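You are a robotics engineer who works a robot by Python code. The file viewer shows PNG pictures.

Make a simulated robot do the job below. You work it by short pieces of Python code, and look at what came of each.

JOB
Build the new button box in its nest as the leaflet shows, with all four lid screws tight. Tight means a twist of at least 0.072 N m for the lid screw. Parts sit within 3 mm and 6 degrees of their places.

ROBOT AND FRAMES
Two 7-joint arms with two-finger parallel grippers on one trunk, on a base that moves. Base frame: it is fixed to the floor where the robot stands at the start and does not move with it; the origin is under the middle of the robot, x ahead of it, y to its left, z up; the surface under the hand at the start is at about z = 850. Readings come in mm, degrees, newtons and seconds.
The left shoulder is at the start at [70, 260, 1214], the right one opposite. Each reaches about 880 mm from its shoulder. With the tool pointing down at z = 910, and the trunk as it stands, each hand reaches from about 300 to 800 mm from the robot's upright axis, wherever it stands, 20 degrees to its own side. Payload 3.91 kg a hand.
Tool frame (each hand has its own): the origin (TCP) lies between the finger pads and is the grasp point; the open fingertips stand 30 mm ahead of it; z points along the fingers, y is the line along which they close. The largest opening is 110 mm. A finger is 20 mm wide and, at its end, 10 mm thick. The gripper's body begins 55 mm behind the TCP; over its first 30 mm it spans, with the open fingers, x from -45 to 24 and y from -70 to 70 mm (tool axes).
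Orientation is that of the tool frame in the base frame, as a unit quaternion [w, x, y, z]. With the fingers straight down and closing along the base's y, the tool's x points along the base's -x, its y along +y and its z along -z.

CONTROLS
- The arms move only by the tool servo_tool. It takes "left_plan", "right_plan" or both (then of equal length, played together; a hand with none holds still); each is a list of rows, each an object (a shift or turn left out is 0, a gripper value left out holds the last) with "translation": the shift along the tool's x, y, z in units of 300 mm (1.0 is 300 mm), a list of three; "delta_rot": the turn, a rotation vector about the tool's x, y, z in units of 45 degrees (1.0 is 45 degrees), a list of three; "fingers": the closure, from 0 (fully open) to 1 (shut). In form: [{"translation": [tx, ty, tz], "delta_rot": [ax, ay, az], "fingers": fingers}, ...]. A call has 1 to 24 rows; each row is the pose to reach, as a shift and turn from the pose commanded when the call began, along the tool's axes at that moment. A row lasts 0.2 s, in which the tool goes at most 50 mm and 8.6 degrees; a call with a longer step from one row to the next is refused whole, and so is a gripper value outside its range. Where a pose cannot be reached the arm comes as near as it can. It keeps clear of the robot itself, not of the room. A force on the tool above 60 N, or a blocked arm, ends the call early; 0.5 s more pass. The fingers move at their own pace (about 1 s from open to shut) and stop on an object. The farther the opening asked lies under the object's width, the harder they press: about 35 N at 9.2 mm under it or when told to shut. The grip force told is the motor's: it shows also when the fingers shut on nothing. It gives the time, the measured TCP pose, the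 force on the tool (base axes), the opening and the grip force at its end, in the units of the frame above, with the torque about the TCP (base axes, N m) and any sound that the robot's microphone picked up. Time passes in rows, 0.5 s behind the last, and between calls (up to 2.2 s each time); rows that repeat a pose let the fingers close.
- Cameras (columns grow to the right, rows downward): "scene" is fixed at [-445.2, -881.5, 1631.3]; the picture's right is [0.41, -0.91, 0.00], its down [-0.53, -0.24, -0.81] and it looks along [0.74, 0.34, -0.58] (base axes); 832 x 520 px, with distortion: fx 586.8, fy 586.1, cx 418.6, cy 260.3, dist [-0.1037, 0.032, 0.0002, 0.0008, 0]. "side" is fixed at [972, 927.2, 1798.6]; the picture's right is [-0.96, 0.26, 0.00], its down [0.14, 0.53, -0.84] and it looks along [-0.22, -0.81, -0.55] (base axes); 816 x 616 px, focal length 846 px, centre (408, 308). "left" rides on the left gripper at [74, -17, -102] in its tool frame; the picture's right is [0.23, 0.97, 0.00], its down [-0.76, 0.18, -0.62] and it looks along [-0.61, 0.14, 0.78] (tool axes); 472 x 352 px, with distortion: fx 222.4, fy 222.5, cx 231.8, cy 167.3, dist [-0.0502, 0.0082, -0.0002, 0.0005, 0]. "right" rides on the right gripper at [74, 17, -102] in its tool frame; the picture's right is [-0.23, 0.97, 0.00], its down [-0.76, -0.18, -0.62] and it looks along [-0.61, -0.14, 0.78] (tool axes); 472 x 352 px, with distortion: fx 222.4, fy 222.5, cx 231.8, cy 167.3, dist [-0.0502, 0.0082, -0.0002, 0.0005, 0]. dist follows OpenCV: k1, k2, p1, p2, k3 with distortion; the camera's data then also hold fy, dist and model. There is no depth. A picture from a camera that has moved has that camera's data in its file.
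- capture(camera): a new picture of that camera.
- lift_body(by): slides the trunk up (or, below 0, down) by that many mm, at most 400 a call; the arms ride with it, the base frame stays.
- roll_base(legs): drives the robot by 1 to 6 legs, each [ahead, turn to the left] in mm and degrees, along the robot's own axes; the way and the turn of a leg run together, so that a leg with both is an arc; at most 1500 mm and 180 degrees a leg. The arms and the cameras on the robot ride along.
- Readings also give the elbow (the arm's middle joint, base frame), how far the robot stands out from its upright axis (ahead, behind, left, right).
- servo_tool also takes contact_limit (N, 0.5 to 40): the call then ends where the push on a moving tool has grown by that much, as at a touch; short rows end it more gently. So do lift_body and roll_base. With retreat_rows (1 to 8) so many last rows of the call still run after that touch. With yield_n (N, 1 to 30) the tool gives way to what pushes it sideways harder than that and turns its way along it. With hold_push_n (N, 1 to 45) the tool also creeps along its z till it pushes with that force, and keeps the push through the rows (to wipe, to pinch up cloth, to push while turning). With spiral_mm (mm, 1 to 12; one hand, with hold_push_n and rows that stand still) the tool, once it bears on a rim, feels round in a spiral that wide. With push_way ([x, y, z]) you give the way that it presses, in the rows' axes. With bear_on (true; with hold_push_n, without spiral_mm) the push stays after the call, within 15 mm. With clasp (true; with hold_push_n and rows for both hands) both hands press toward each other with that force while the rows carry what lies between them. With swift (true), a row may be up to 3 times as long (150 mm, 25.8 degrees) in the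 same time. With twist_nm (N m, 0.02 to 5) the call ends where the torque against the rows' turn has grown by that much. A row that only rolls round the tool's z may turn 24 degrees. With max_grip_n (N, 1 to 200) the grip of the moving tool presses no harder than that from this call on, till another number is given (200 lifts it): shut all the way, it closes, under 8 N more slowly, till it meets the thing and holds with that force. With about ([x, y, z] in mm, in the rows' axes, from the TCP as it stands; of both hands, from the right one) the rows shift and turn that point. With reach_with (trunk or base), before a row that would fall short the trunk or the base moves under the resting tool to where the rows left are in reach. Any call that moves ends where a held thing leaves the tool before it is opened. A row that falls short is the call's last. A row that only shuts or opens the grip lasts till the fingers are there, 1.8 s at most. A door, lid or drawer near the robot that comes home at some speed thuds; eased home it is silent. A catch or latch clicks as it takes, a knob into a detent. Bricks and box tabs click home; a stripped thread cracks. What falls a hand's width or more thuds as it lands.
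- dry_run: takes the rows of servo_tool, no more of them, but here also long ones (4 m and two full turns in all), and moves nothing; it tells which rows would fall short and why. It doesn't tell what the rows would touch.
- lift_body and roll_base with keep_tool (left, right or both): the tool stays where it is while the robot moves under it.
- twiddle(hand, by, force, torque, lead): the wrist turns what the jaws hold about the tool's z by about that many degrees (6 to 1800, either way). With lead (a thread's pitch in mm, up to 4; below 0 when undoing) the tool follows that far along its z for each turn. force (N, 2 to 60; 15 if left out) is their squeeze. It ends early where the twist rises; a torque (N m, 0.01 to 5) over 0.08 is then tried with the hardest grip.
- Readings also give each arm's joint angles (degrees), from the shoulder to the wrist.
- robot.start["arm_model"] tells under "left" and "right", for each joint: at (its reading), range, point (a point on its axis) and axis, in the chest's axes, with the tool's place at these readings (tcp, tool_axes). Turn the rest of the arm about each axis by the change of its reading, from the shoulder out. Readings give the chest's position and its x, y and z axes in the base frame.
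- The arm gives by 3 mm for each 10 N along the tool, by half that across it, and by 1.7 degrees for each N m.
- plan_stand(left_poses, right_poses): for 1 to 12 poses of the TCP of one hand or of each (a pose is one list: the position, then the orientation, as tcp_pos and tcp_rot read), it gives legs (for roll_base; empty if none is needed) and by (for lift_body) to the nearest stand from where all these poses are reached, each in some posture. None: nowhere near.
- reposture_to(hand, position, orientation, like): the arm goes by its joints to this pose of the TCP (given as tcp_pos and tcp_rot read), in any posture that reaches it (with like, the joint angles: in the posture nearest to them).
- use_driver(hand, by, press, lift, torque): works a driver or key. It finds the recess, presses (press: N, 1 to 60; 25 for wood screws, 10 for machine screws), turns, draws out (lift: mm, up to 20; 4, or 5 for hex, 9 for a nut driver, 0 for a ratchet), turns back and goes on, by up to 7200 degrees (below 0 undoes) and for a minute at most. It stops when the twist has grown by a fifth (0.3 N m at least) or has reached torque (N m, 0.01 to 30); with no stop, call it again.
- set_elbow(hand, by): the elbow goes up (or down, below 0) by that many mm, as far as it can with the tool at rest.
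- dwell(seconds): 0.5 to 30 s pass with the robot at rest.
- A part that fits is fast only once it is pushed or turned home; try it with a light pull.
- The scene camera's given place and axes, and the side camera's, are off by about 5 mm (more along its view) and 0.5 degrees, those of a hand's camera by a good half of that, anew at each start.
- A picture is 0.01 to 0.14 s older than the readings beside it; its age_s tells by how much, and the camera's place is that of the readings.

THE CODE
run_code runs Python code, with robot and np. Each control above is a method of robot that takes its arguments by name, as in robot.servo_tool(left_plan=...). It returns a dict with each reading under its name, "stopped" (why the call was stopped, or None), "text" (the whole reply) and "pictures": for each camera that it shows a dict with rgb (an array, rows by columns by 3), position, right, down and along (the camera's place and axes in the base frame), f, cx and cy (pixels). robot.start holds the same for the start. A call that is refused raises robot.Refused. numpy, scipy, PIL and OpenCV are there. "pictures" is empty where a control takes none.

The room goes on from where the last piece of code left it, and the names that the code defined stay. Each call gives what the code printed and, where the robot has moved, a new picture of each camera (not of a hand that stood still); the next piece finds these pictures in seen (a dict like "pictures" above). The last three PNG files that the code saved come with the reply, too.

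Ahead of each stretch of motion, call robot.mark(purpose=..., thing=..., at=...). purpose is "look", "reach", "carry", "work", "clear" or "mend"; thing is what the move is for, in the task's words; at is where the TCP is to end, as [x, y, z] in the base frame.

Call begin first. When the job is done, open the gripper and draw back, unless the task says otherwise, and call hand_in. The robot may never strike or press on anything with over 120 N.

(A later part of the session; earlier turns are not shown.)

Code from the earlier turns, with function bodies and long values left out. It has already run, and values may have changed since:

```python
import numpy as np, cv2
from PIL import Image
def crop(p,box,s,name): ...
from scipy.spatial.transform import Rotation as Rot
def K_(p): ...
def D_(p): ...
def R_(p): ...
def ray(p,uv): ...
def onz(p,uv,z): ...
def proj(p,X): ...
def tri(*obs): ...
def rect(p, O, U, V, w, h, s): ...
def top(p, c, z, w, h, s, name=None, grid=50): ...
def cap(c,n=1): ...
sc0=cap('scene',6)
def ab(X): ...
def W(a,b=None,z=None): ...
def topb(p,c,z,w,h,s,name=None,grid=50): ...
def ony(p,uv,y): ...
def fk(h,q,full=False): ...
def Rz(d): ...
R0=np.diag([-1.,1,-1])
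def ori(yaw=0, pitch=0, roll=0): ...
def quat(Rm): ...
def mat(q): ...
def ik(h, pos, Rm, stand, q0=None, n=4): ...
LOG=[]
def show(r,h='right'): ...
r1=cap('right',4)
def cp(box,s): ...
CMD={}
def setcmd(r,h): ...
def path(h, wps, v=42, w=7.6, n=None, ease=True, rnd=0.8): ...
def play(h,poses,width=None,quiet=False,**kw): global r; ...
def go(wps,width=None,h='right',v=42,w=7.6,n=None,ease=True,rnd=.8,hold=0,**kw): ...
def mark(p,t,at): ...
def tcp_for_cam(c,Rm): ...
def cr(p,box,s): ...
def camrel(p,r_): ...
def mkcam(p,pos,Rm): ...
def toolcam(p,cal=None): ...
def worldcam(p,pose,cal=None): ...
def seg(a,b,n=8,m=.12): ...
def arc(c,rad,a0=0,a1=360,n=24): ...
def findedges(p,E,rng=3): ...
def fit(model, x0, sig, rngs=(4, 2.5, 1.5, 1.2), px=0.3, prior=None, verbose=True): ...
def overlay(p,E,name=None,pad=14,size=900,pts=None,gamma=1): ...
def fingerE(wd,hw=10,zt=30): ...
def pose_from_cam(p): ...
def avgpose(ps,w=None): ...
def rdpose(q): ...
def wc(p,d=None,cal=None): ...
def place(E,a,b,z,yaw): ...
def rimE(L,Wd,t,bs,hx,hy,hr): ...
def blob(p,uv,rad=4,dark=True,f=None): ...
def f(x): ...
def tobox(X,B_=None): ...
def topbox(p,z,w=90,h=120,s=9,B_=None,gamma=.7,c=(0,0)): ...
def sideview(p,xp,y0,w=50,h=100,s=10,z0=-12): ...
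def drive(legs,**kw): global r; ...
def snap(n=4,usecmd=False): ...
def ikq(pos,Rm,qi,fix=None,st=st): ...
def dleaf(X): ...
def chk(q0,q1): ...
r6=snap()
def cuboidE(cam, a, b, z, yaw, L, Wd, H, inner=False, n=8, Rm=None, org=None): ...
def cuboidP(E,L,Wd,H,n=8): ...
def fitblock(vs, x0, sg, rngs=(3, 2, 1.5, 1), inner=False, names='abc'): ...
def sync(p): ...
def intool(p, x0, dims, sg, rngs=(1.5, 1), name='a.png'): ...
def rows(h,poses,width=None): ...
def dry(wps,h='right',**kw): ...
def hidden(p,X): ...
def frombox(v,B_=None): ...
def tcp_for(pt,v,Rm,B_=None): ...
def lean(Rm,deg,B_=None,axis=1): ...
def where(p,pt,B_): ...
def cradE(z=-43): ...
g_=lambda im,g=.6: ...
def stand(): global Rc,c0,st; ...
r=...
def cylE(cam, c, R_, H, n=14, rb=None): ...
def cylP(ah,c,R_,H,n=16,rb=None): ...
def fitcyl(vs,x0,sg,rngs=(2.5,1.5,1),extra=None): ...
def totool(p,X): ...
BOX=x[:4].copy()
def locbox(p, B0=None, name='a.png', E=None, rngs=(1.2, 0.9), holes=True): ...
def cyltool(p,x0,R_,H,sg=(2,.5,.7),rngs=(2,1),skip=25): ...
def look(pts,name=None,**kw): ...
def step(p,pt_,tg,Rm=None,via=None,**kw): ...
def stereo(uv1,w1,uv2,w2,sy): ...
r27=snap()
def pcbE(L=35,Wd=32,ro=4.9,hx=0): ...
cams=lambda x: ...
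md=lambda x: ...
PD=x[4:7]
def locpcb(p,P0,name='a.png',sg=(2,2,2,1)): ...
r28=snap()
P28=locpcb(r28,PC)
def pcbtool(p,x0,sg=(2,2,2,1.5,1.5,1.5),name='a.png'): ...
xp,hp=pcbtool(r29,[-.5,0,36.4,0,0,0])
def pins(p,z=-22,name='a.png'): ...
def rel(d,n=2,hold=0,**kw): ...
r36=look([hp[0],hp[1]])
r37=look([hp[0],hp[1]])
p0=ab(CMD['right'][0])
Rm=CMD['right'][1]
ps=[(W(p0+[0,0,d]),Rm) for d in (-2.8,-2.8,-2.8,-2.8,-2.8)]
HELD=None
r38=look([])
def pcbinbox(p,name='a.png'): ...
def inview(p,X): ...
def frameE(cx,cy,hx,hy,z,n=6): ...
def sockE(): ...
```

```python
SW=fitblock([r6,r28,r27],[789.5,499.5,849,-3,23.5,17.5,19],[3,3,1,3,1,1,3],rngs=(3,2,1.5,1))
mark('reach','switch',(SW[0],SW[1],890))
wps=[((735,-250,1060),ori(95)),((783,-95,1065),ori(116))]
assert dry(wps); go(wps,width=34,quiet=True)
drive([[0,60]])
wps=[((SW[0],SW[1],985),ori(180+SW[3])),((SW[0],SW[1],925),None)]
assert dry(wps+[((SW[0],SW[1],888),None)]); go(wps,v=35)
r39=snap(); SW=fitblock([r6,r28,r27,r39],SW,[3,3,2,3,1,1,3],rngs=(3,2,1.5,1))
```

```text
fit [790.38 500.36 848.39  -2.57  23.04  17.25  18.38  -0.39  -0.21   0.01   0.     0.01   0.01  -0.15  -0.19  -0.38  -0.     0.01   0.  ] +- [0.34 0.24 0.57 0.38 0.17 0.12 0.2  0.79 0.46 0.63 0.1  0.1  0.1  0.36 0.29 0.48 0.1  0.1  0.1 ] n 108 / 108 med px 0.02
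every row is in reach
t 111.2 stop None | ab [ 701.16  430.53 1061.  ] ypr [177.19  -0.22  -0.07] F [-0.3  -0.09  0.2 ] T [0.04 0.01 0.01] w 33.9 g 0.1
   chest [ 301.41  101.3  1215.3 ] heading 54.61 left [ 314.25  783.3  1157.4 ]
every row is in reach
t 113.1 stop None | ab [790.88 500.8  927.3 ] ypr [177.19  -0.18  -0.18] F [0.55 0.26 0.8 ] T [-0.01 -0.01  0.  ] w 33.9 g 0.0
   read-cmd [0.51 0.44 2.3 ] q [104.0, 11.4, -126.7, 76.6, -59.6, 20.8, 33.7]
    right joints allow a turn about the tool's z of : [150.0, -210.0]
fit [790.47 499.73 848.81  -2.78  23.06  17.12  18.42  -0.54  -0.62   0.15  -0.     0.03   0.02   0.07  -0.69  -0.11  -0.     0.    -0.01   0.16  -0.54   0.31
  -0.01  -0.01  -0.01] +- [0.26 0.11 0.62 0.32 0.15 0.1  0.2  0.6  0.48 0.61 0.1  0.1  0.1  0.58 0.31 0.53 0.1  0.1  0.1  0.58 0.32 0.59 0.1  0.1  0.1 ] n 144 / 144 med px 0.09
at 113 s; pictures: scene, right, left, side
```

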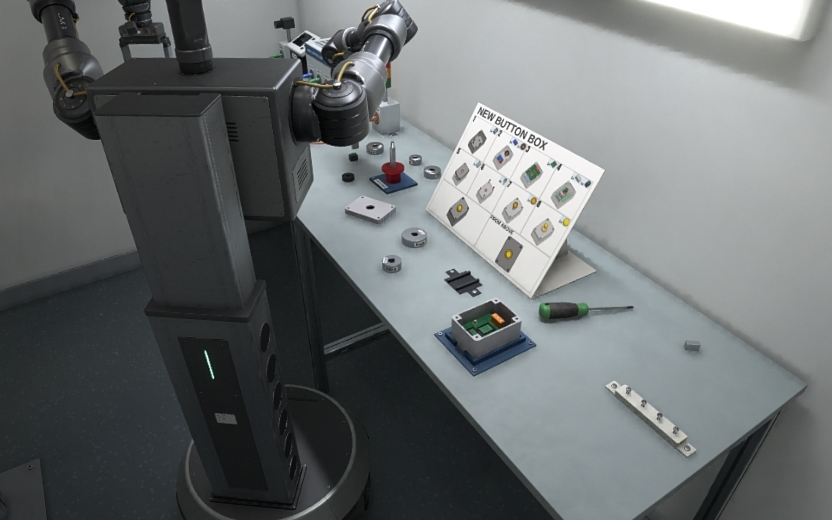

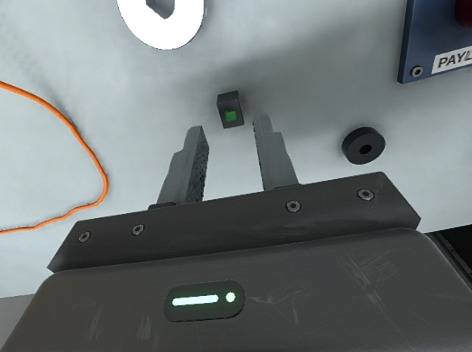

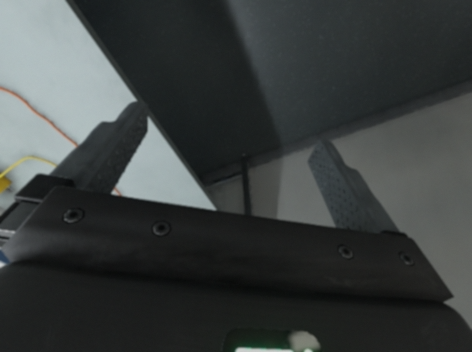

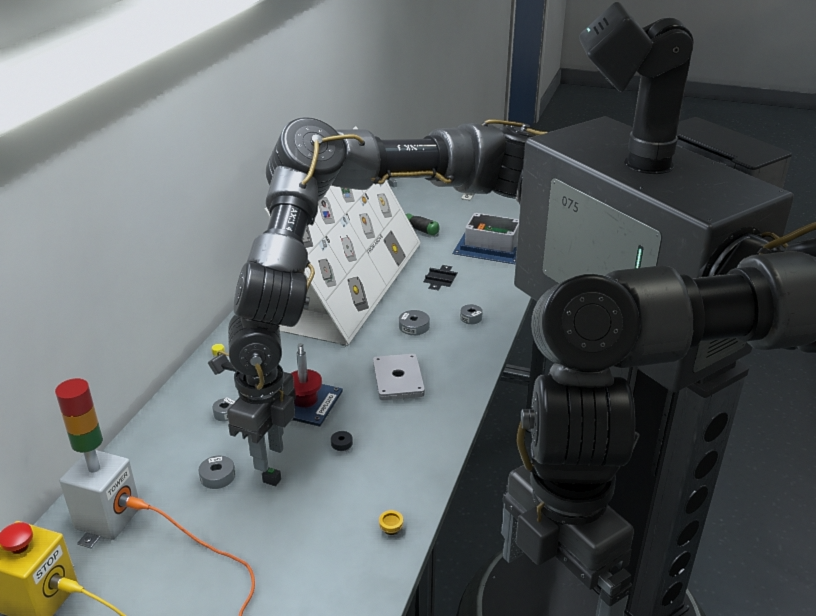

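```python
sync(r39); Rm=ori(180+SW[3]); t=np.array([SW[0],SW[1],SW[2]+38.5])
go([(t+[0,0,18],Rm),(t,None)],v=15,quiet=True)
r40=snap(); S2=fitblock([r39,r40],SW,[3,3,2,1,.1,.1,.2],rngs=(3,2,1.5,1)); v=totool(r40,W(*S2[:3])); print(v)
assert abs(v[0])<3 and abs(v[1])<3 and 36<v[2]<41
sync(r40); go([((S2[0],S2[1],ab(r40['pose'][0])[2]),None)],width=0,n=1,hold=4,max_grip_n=25)
assert 15<r['right_gripper_width']<19
mark('carry','switch',(672,-338,917))
wps=[(t+[0,0,45],None),((720,380,1065),ori(242))]
assert dry(wps); go(wps,w=8.3,quiet=True)
drive([[0,-61]])
r41=snap(); SDIM=SW[4:7]
def intool(p,x0,dims,sg,rngs=(2,1.5,1),name='a.png'):
    c=toolcam(p); Rm=lambda x:Rot.from_rotvec(np.radians(x[3:6])).as_matrix()@R0; x0=np.array(x0,float)
    E=cuboidP(cuboidE(c,0,0,0,0,*dims,Rm=Rm(x0),org=x0[:3]),*dims)
    global HELD; H_=HELD; HELD=None; q=dict(p); q['pose']=(np.zeros(3),np.eye(3)); q['w']=p['w']+4.5; E=E[~hidden(q,(E@Rm(x0).T+x0[:3])[:,0])]; HELD=H_
    md=lambda x:[(c,E@Rm(x).T+x[:3])]
    x=fit(md,x0,sg,rngs=rngs); overlay(c,md(x)[0][1],name,size=700,gamma=.6); return x
hs=intool(r41,[0,0,v[2],0,0,0],SDIM,[3,1,.7,.5,1,.5])
```

```text
fit [789.61 500.36 848.17  -2.97  23.12  17.01  18.5   -0.69   0.57  -0.29  -0.01   0.03  -0.  ] +- [0.34 0.14 0.68 0.38 0.09 0.08 0.19 0.31 0.18 0.58 0.1  0.1  0.1 ] n 68 / 72 med px 0.13
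[ 0.24  0.25 38.03]
t 116.1 stop None | ab [788.83 500.95 885.8 ] ypr [177.19   0.18   0.18] F [ 0.62  0.68 -0.3 ] T [-0.05  0.02  0.04] w 16.8 g 20.5
   read-cmd [-0.78  0.59 -0.41] q [98.3, 11.3, -124.8, 73.5, -60.1, 17.1, 31.5]
    left_mean force : [-0.08, -0.14, 0.11]
    right_mean force : [-0.13, -0.13, 0.1]
    right joints allow a turn about the tool's z of : [150.0, -210.0]
every row is in reach
t 121.8 stop None | ab [ 754.22 -119.63 1064.6 ] ypr [-177.63    0.25   -0.05] F [-0.18  0.61 -0.3 ] T [-0.01  0.    0.01] w 16.8 g 20.6
   chest [ 302.39  100.77 1214.1 ] heading -5.12 left [ 896.98  434.7  1157.2 ]
fit [ 0.83 -0.31 37.45 -0.13  0.45  0.07] +- [0.23 0.19 0.46 0.47 0.9  0.42] n 24 / 25 med px 0.10
a.png origin [197  95] scale 9
at 122 s; pictures: scene, right, left, side, a.png
```

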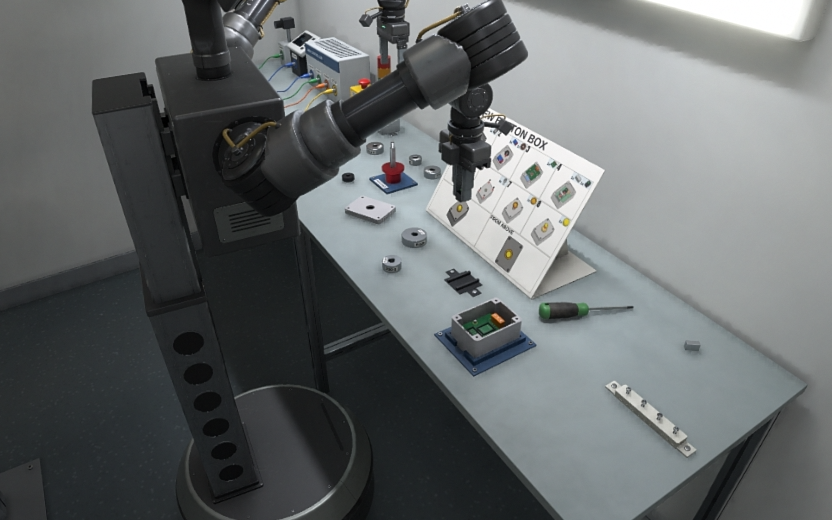

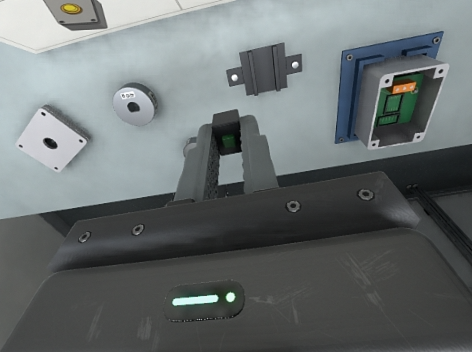

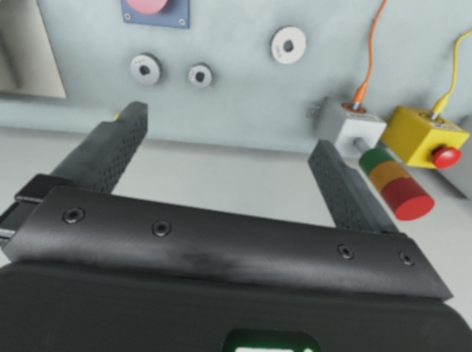

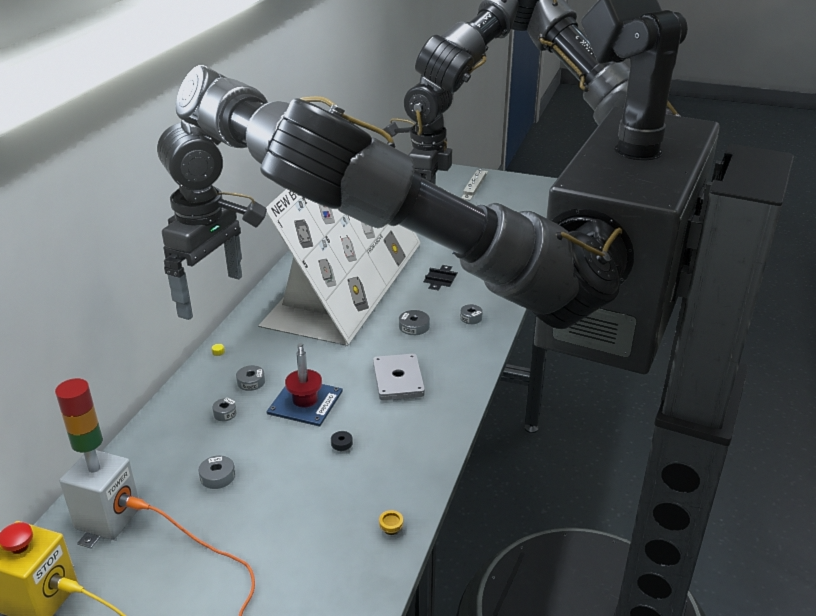

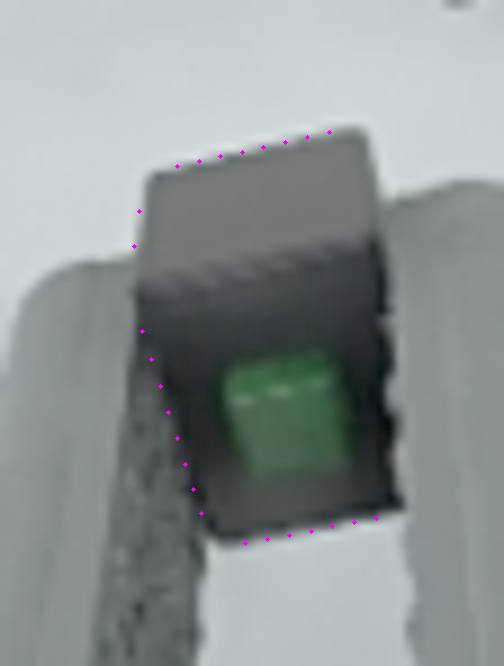

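```python
pt=hs[:3].copy(); Rm=ori(180+BOX[3]-.2); t=tcp_for(pt,(0,.5,-10),Rm)
wps=[(t+[0,8,70],Rm),(t+[0,0,35],None)]
assert dry(wps+[(t-[0,0,20],None)])
ps=path('right',wps,v=38)+[(W(t+[0,0,d]),Rm) for d in (22,11,4,0)]
play('right',ps,quiet=True)
HELD=((-12,-9,15),(13,9,38))
r42=look([pt])
step(r42,pt,(-.2,0,-21.5),Rm,via=[(-.2,0,-14)],v=4,quiet=True,contact_limit=4); show(r)
r43=look([pt]); overlay(wc(r43),place(frameE(0,0,14.2,11.2,-25.2,10),*BOX),'a.png',gamma=.55,pad=25);
```

```text
every row is in reach
fit [ 1.36  0.13 -0.01  0.    0.02 -0.02] +- [0.06 0.07 0.15 0.08 0.08 0.07] n 110 / 110 med px 0.20
tool ypr in box [179.73   0.05  -0.07]
held point in box [ 0.07 -1.08 -8.61]
t 126.3 stop None | ab [ 670.83 -337.21  923.3 ] ypr [-178.97    0.14   -0.08] F [ 0.3   0.09 -0.9 ] T [ 0.01 -0.01  0.03] w 16.8 g 20.4
fit [ 1.37 -0.37  0.86  0.01 -0.01  0.02] +- [0.06 0.06 0.15 0.08 0.08 0.07] n 100 / 100 med px 0.19
tool ypr in box [179.75   0.11  -0.09]
held point in box [  0.94   0.4  -20.94]
a.png origin [185  78] scale 10
at 126 s; pictures: scene, right, side, a.png
```

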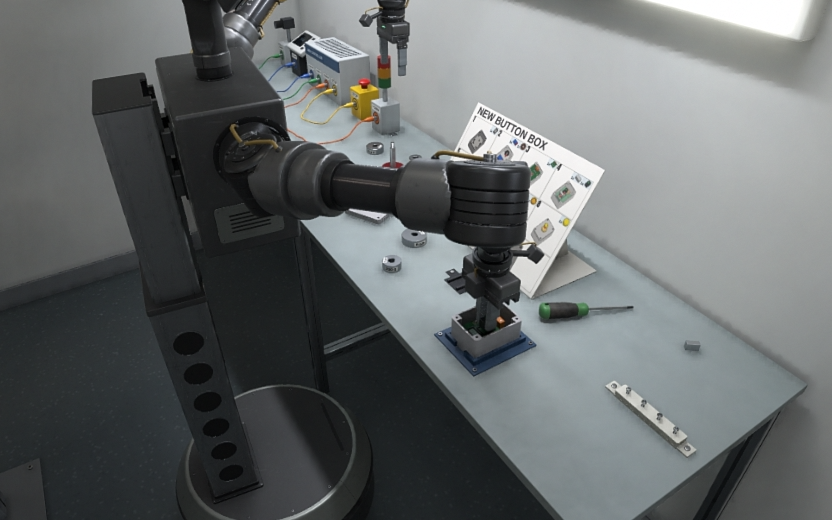

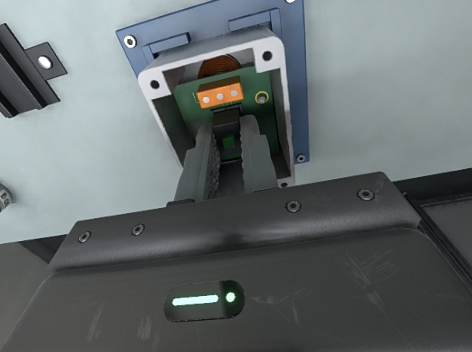

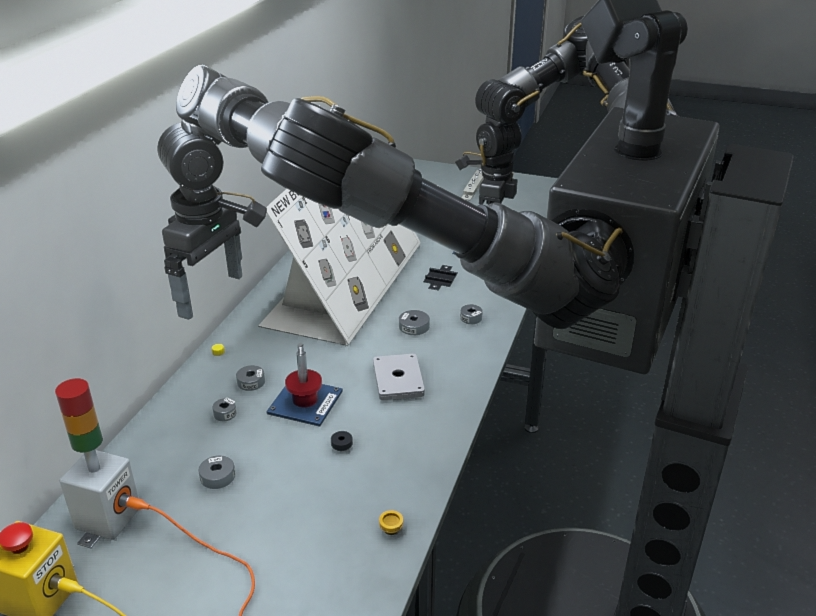

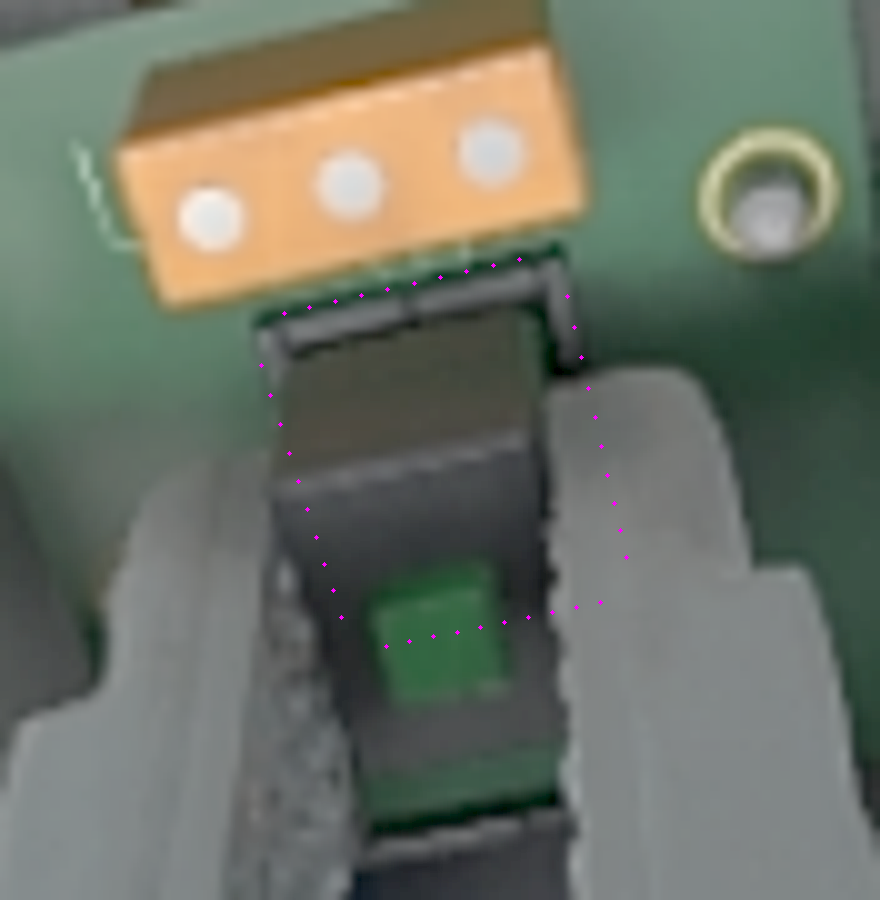

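```python
def pos_of(p,q): return tobox(p['pose'][0]+p['pose'][1]@np.array(q,float))
step(r43,pt,(-.1,.1,-23),n=2,quiet=True)
r44=look([pt]); v=pos_of(r44,pt)
assert abs(v[0]+.1)<.7 and abs(v[1]-.1)<.7
step(r44,pt,(-.3,.1,-31),via=[(-.25,.1,v[2]-.6)],v=1.5,ease=False,contact_limit=3,quiet=True); show(r)
r45=look([pt]); overlay(wc(r45),place(np.vstack([frameE(0,0,14.2,11.2,-24.8,10)]+[arc((27.4,y,-12),2.3,n=8) for y in (-9,0,9)]),*BOX),'a.png',gamma=.55,pad=25);
```

```text
fit [1.23 0.12 0.04 0.01 0.   0.03] +- [0.05 0.06 0.15 0.08 0.08 0.07] n 100 / 100 med px 0.17
tool ypr in box [179.67   0.08  -0.04]
held point in box [  0.7   -0.58 -22.87]
Traceback (most recent call last):
  File "code70", line 5, in <module>
    assert abs(v[0]+.1)<.7 and abs(v[1]-.1)<.7
           ^^^^^^^^^^^^^^^^^^^^^^^^^^^^^^^^^^^
AssertionError
at 127 s; pictures: scene, side
```

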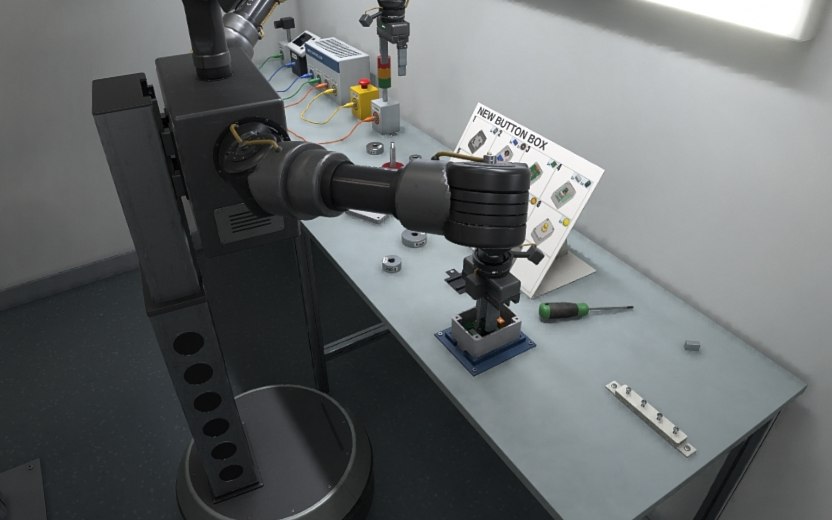

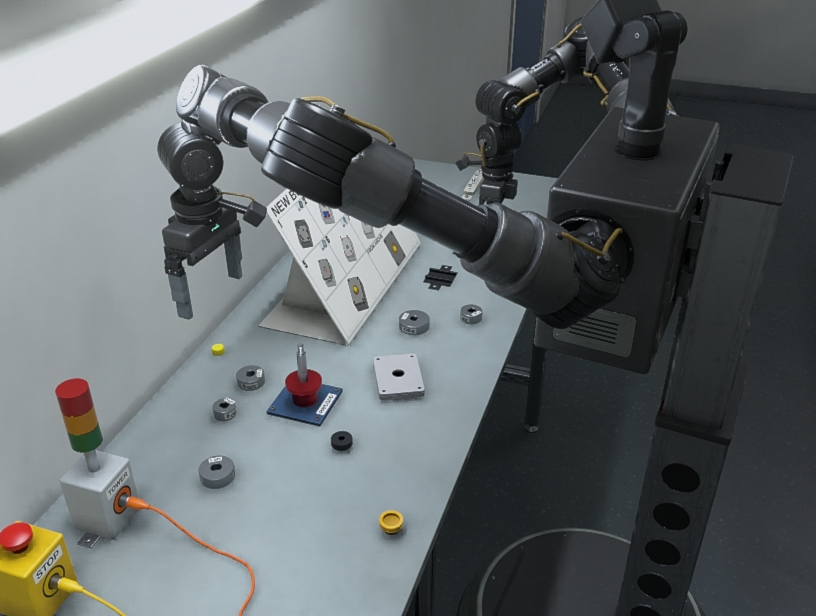

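```python
import io,contextlib
def qlook(fn=None):
    with contextlib.redirect_stdout(io.StringIO()): return (fn or (lambda:look([])))()
def trim(p,q,xy,z=None,tol=.3,n=4,fn=None,Rm=None):
    for i in range(n+1):
        v=pos_of(p,q); print('  at',v)
        if np.abs(v[:2]-xy).max()<tol or i==n: return p,v
        step(p,q,(xy[0],xy[1],v[2] if z is None else z),Rm,n=1,quiet=True); p=qlook(fn)
r44,v=trim(r44,pt,np.array([-.1,.1]),-23)
assert np.abs(v[:2]-[-.1,.1]).max()<.5
step(r44,pt,(v[0],v[1],-31),v=1.5,ease=False,contact_limit=3,quiet=True); show(r)
def sockview(p,name='a.png'): overlay(wc(p),place(np.vstack([frameE(0,0,14.2,11.2,-24.8,10),frameE(-25.4,2,8.2,15.2,-24.8,10)]+[arc((27.4,y,-12),2.3,n=8) for y in (-9,0,9)]),*BOX),name,gamma=.55,pad=20)
r45=look([pt]); sockview(r45)
```

```text
at [  0.7   -0.58 -22.87]
  at [  0.09  -0.08 -22.95]
t 128.6 stop stopped in row 4 (right hand): the force on the tool changed by as much as was asked; the commanded pose now lies on the row's line, as far along as the tool got | ab [ 669.4  -336.38  918.4 ] ypr [-179.08    0.11    0.03] F [ 0.75  0.16 -1.  ] T [-0.   -0.03 -0.01] w 16.8 g 20.6
fit [ 1.54 -0.35  0.95  0.01  0.    0.04] +- [0.05 0.06 0.15 0.08 0.08 0.07] n 100 / 100 med px 0.20
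tool ypr in box [179.69   0.09   0.01]
held point in box [ -0.35   0.4  -24.83]
a.png origin [179  68] scale 7
at 129 s; pictures: scene, side, a.png
```

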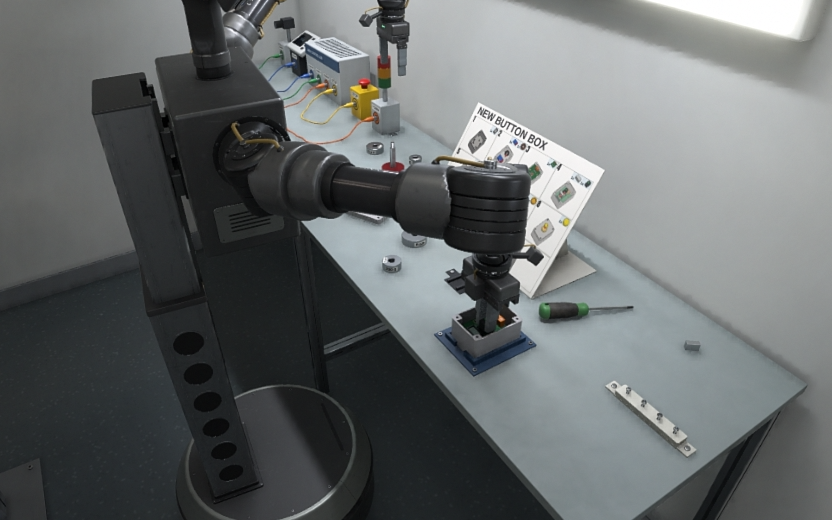

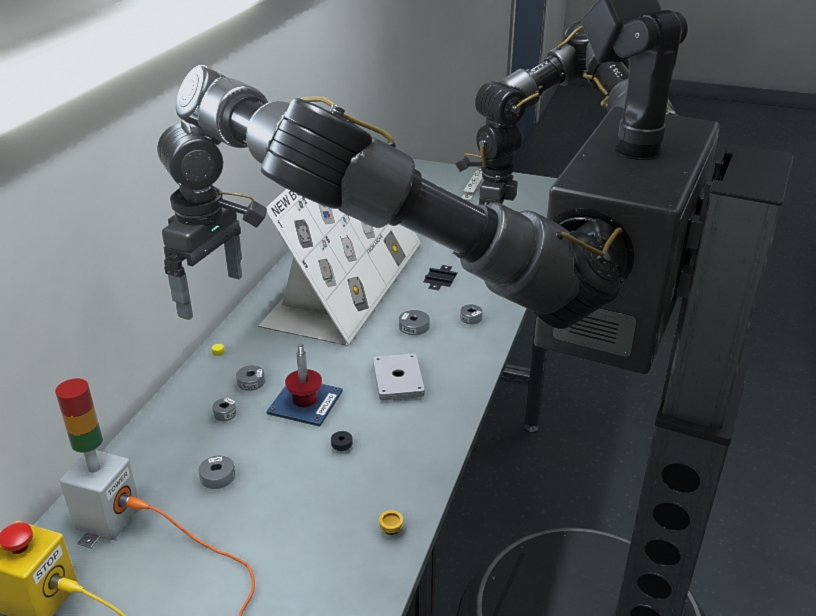

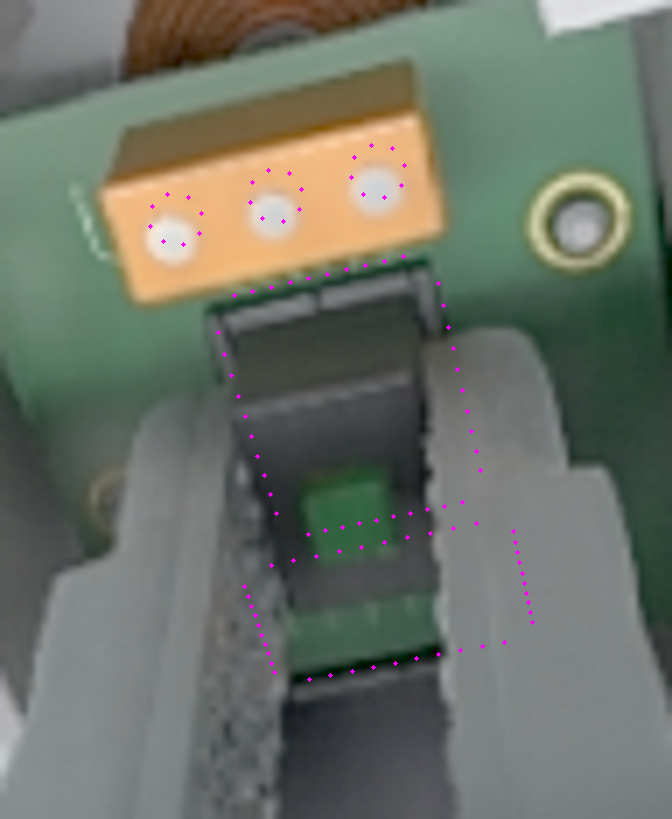

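```python
def pcbfit(p,x0=(0,0,-28.4,0,0,0),name='a.png',rngs=(3,2,1.5,1),sg=(.7,.7,2,5,5,1)):
    f=lambda x,E:place(E@Rot.from_rotvec(np.radians(x[3:])).as_matrix().T+x[:3],*BOX)
    x0=np.array(x0,float); L,Wd=PD[:2]
    E=np.vstack([arc((14,-26,0),PD[2],n=16),arc((-6,26,0),PD[2],n=16),frameE(0,0,L,Wd,-.3,12)]+[arc((27.5,y,16.4),2.3,n=10) for y in (-9,0,9)]); X=f(x0,E)[:,0]; E=E[~hidden(p,X)&inview(p,X)]
    x=fit(lambda x:[(wc(p),f(x,E))],x0,sg,rngs=rngs)
    if name: overlay(wc(p),f(x,E),name,gamma=.6,size=1000)
    return x
pcbfit(r44,name='b.png')
xt=pcbfit(r45,(0,0,-27.5,-2,-3,0))
intool(r45,hs,SDIM,[3,1,.7,.5,1,.5],name=None) if False else None
Image.fromarray(np.hstack([g_(cr(p,(200,95,260,165),9),.5) for p in (r41,r44,r45)])).save('c.png')
```

```text
fit [ -0.33  -0.51 -27.16  -0.47   0.23   0.75] +- [0.1  0.07 0.29 0.22 0.33 0.14] n 67 / 80 med px 0.29
b.png origin [159  52] scale 7
fit [ -0.37   0.24 -24.5    0.52   0.94   0.07] +- [0.1  0.05 0.25 0.22 0.28 0.11] n 70 / 79 med px 0.20
a.png origin [157  53] scale 7
at 129 s; pictures: b.png, a.png, c.png
```

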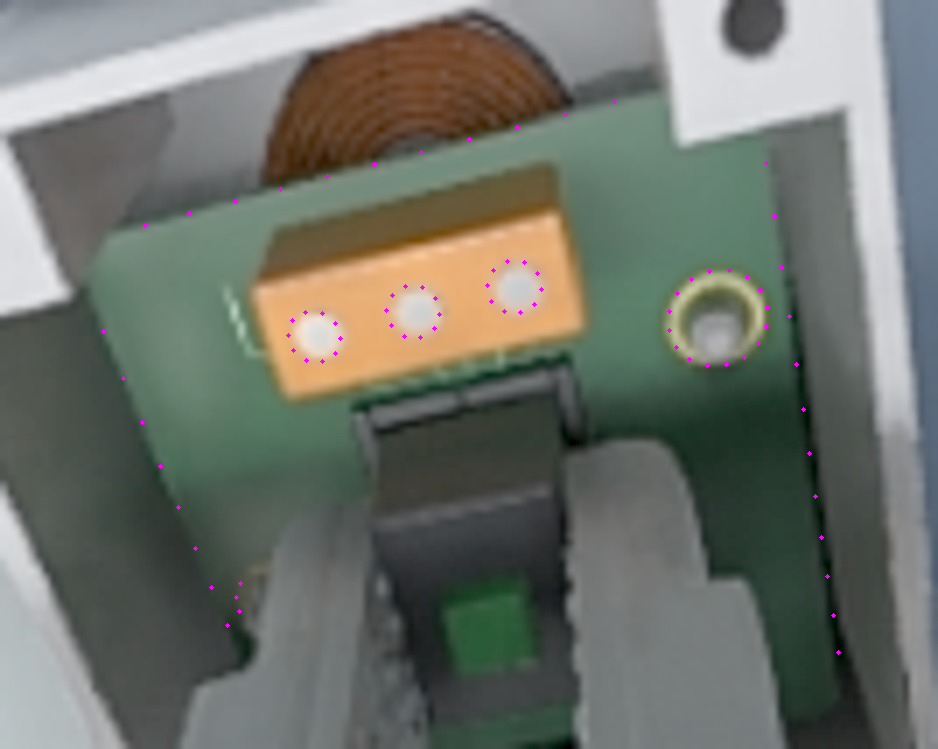

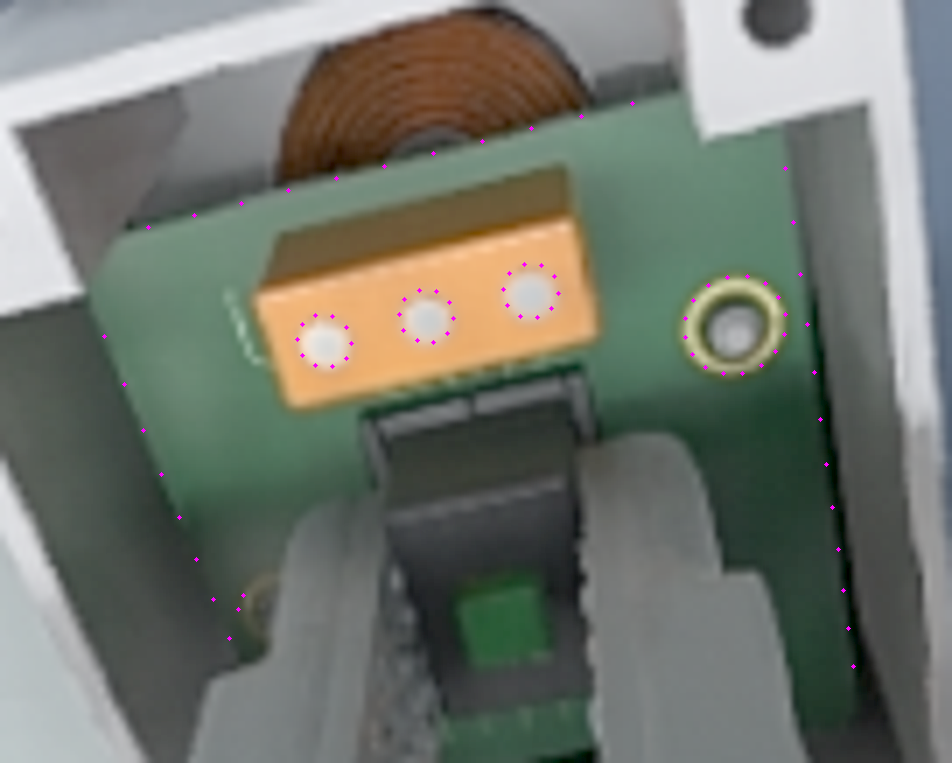

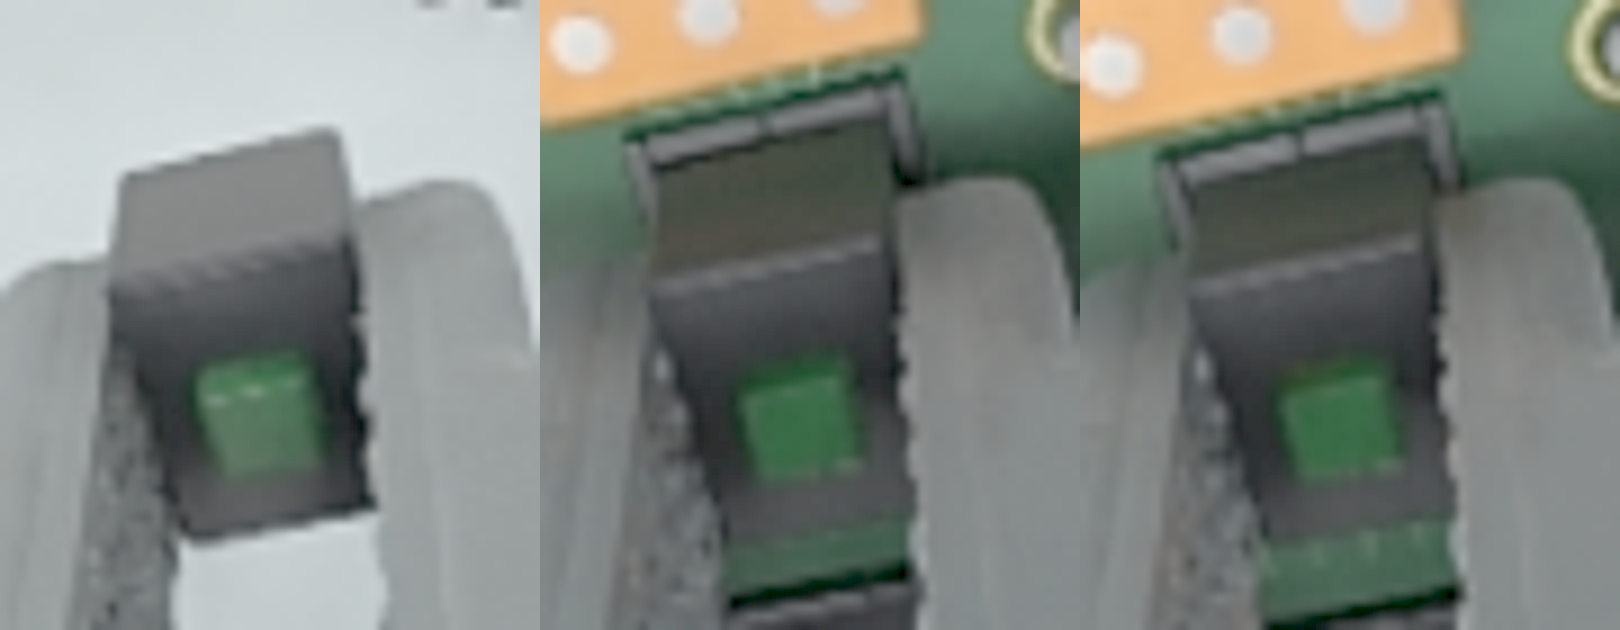

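```python
print(LOG[-1]['text'][-260:])
mark('work','switch',(672,-338,916))
sync(r45); rel((0.1,-.2,-8.5),n=6,hold=2)
r46=look([pt]); pcbfit(r46)
```

```text
t axes: [[0.7652, -0.6438, -0.0001], [0.6438, 0.7652, -0.0002], [0.0002, 0.0001, 1.0]]
heard: snap
stopped in row 4 (right hand): the force on the tool changed by as much as was asked; the commanded pose now lies on the row's line, as far along as the tool got
t 130.3 stop None | ab [ 670.42 -337.14  915.5 ] ypr [-178.97   -0.25    0.04] F [-0.04  0.58 13.2 ] T [ 0.01 -0.01  0.05] w 16.8 g 20.4
   read-cmd [-0.33  0.61  4.16] q [109.9, 60.4, -126.7, 123.0, -68.6, -2.2, -37.0]
    left_mean force : [0.11, 0.21, -0.06]
    right_mean force : [-1.04, 0.25, 12.9]
    right joints allow a turn about the tool's z of : [210.0, -130.0]
fit [ 0.79 -0.32  0.99  0.01 -0.01  0.01] +- [0.05 0.06 0.14 0.08 0.08 0.07] n 99 / 99 med px 0.20
tool ypr in box [179.71  -0.22   0.06]
held point in box [ -0.69   0.2  -27.86]
fit [ -0.45   0.01 -27.97  -0.08  -2.03   0.17] +- [0.1  0.05 0.22 0.2  0.22 0.11] n 76 / 83 med px 0.23
a.png origin [157  53] scale 7
at 130 s; pictures: scene, side, a.png
```

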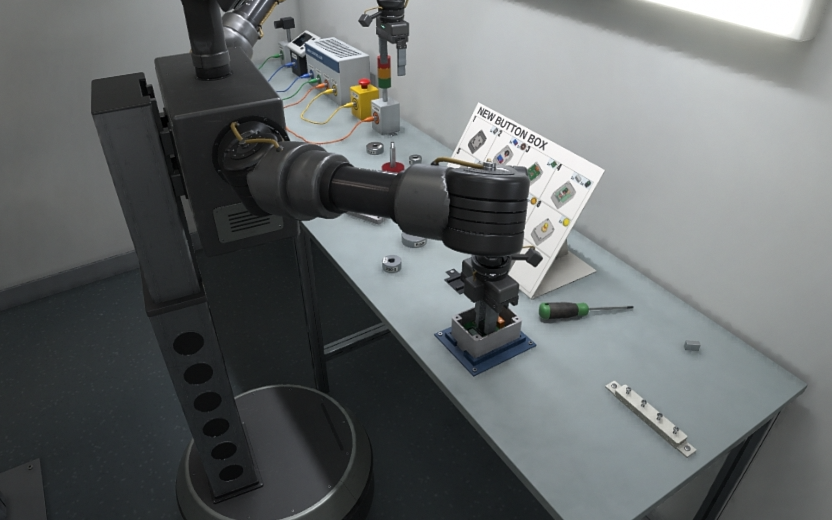

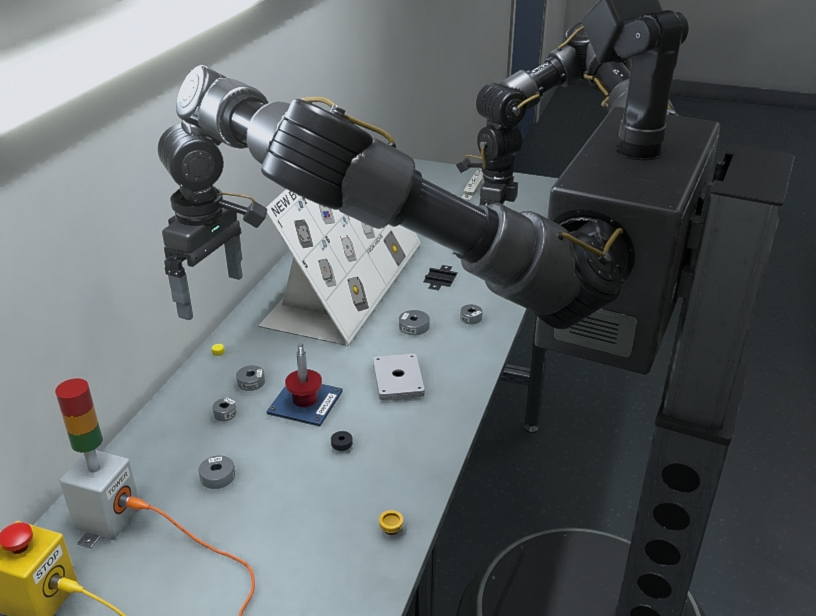

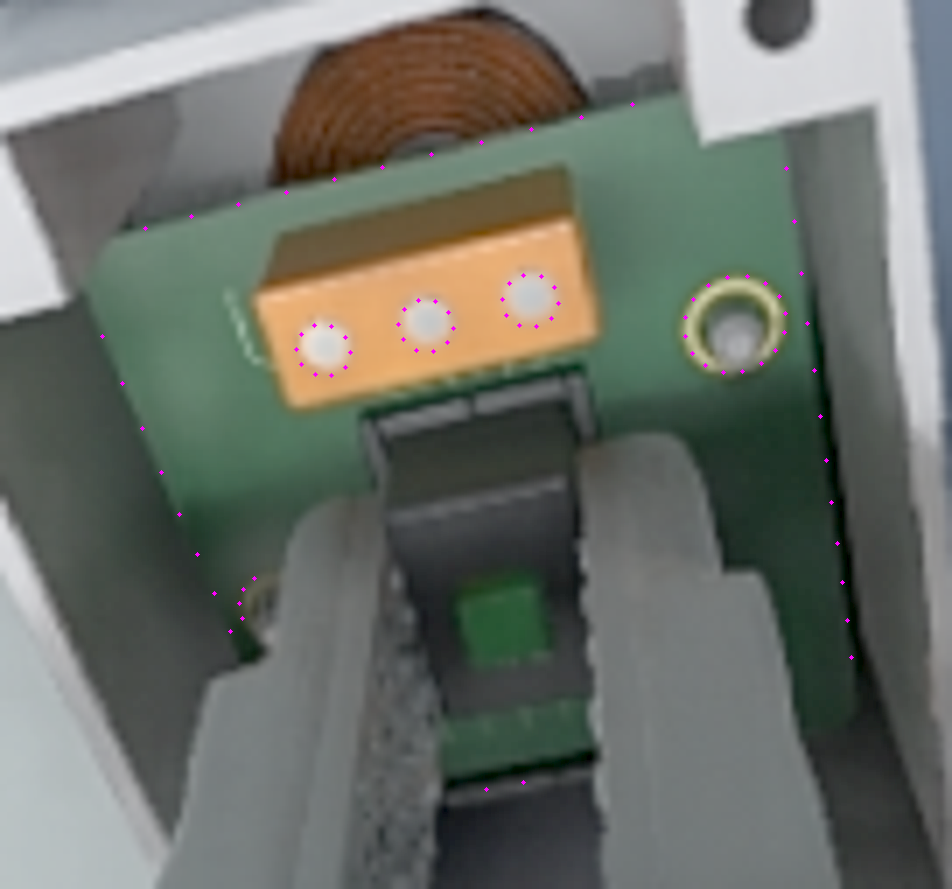

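```python
print([(q['t'],q['heard']) for q in LOG if 'heard' in q])
_show=show
def show(r,h='right'):
    _show(r,h)
    for k in r:
        if k=='heard' or 'reach' in k: print('   >>',k,r[k])
mark('clear','switch',(690,-345,1000))
def release(dz,wd):
    p0=ab(CMD['right'][0]); Rm=CMD['right'][1]
    play('right',[(W(p0+[0,0,dz]),Rm)]*4,[None,wd,wd,wd],quiet=True); show(r); assert r['right_gripper_width']>wd-2; return p0+[0,0,dz]
p0=release(4.6,27)
go([(p0+[0,0,40],None),(p0+[5,-5,75],ori(170))],v=25,quiet=True)
HELD=None; r47=look([]); pcbfit(r47)
topb(wc(r1),(990,-580),855,80,80,8,'b.png',10); crop(sc0,(675,330,710,362),20,'c.png')
```

```text
[(128.6, 'snap')]
t 131.4 stop None | ab [ 670.44 -337.    915.  ] ypr [-179.08   -0.14    0.08] F [ 0.26 -0.55 -0.2 ] T [-0.02 -0.    0.04] w 27.0 g 0.0
fit [ 1.08 -0.12  0.73 -0.    0.01  0.01] +- [0.13 0.13 0.24 0.08 0.08 0.08] n 119 / 119 med px 0.11
tool ypr in box [168.69  -0.23  -0.2 ]
fit [ -0.66   0.24 -28.23   0.16  -0.89   0.17] +- [0.11 0.08 0.34 0.26 0.24 0.11] n 100 / 101 med px 0.14
a.png origin [169  37] scale 9
at 133 s; pictures: scene, right, side, a.png, b.png, c.png
```

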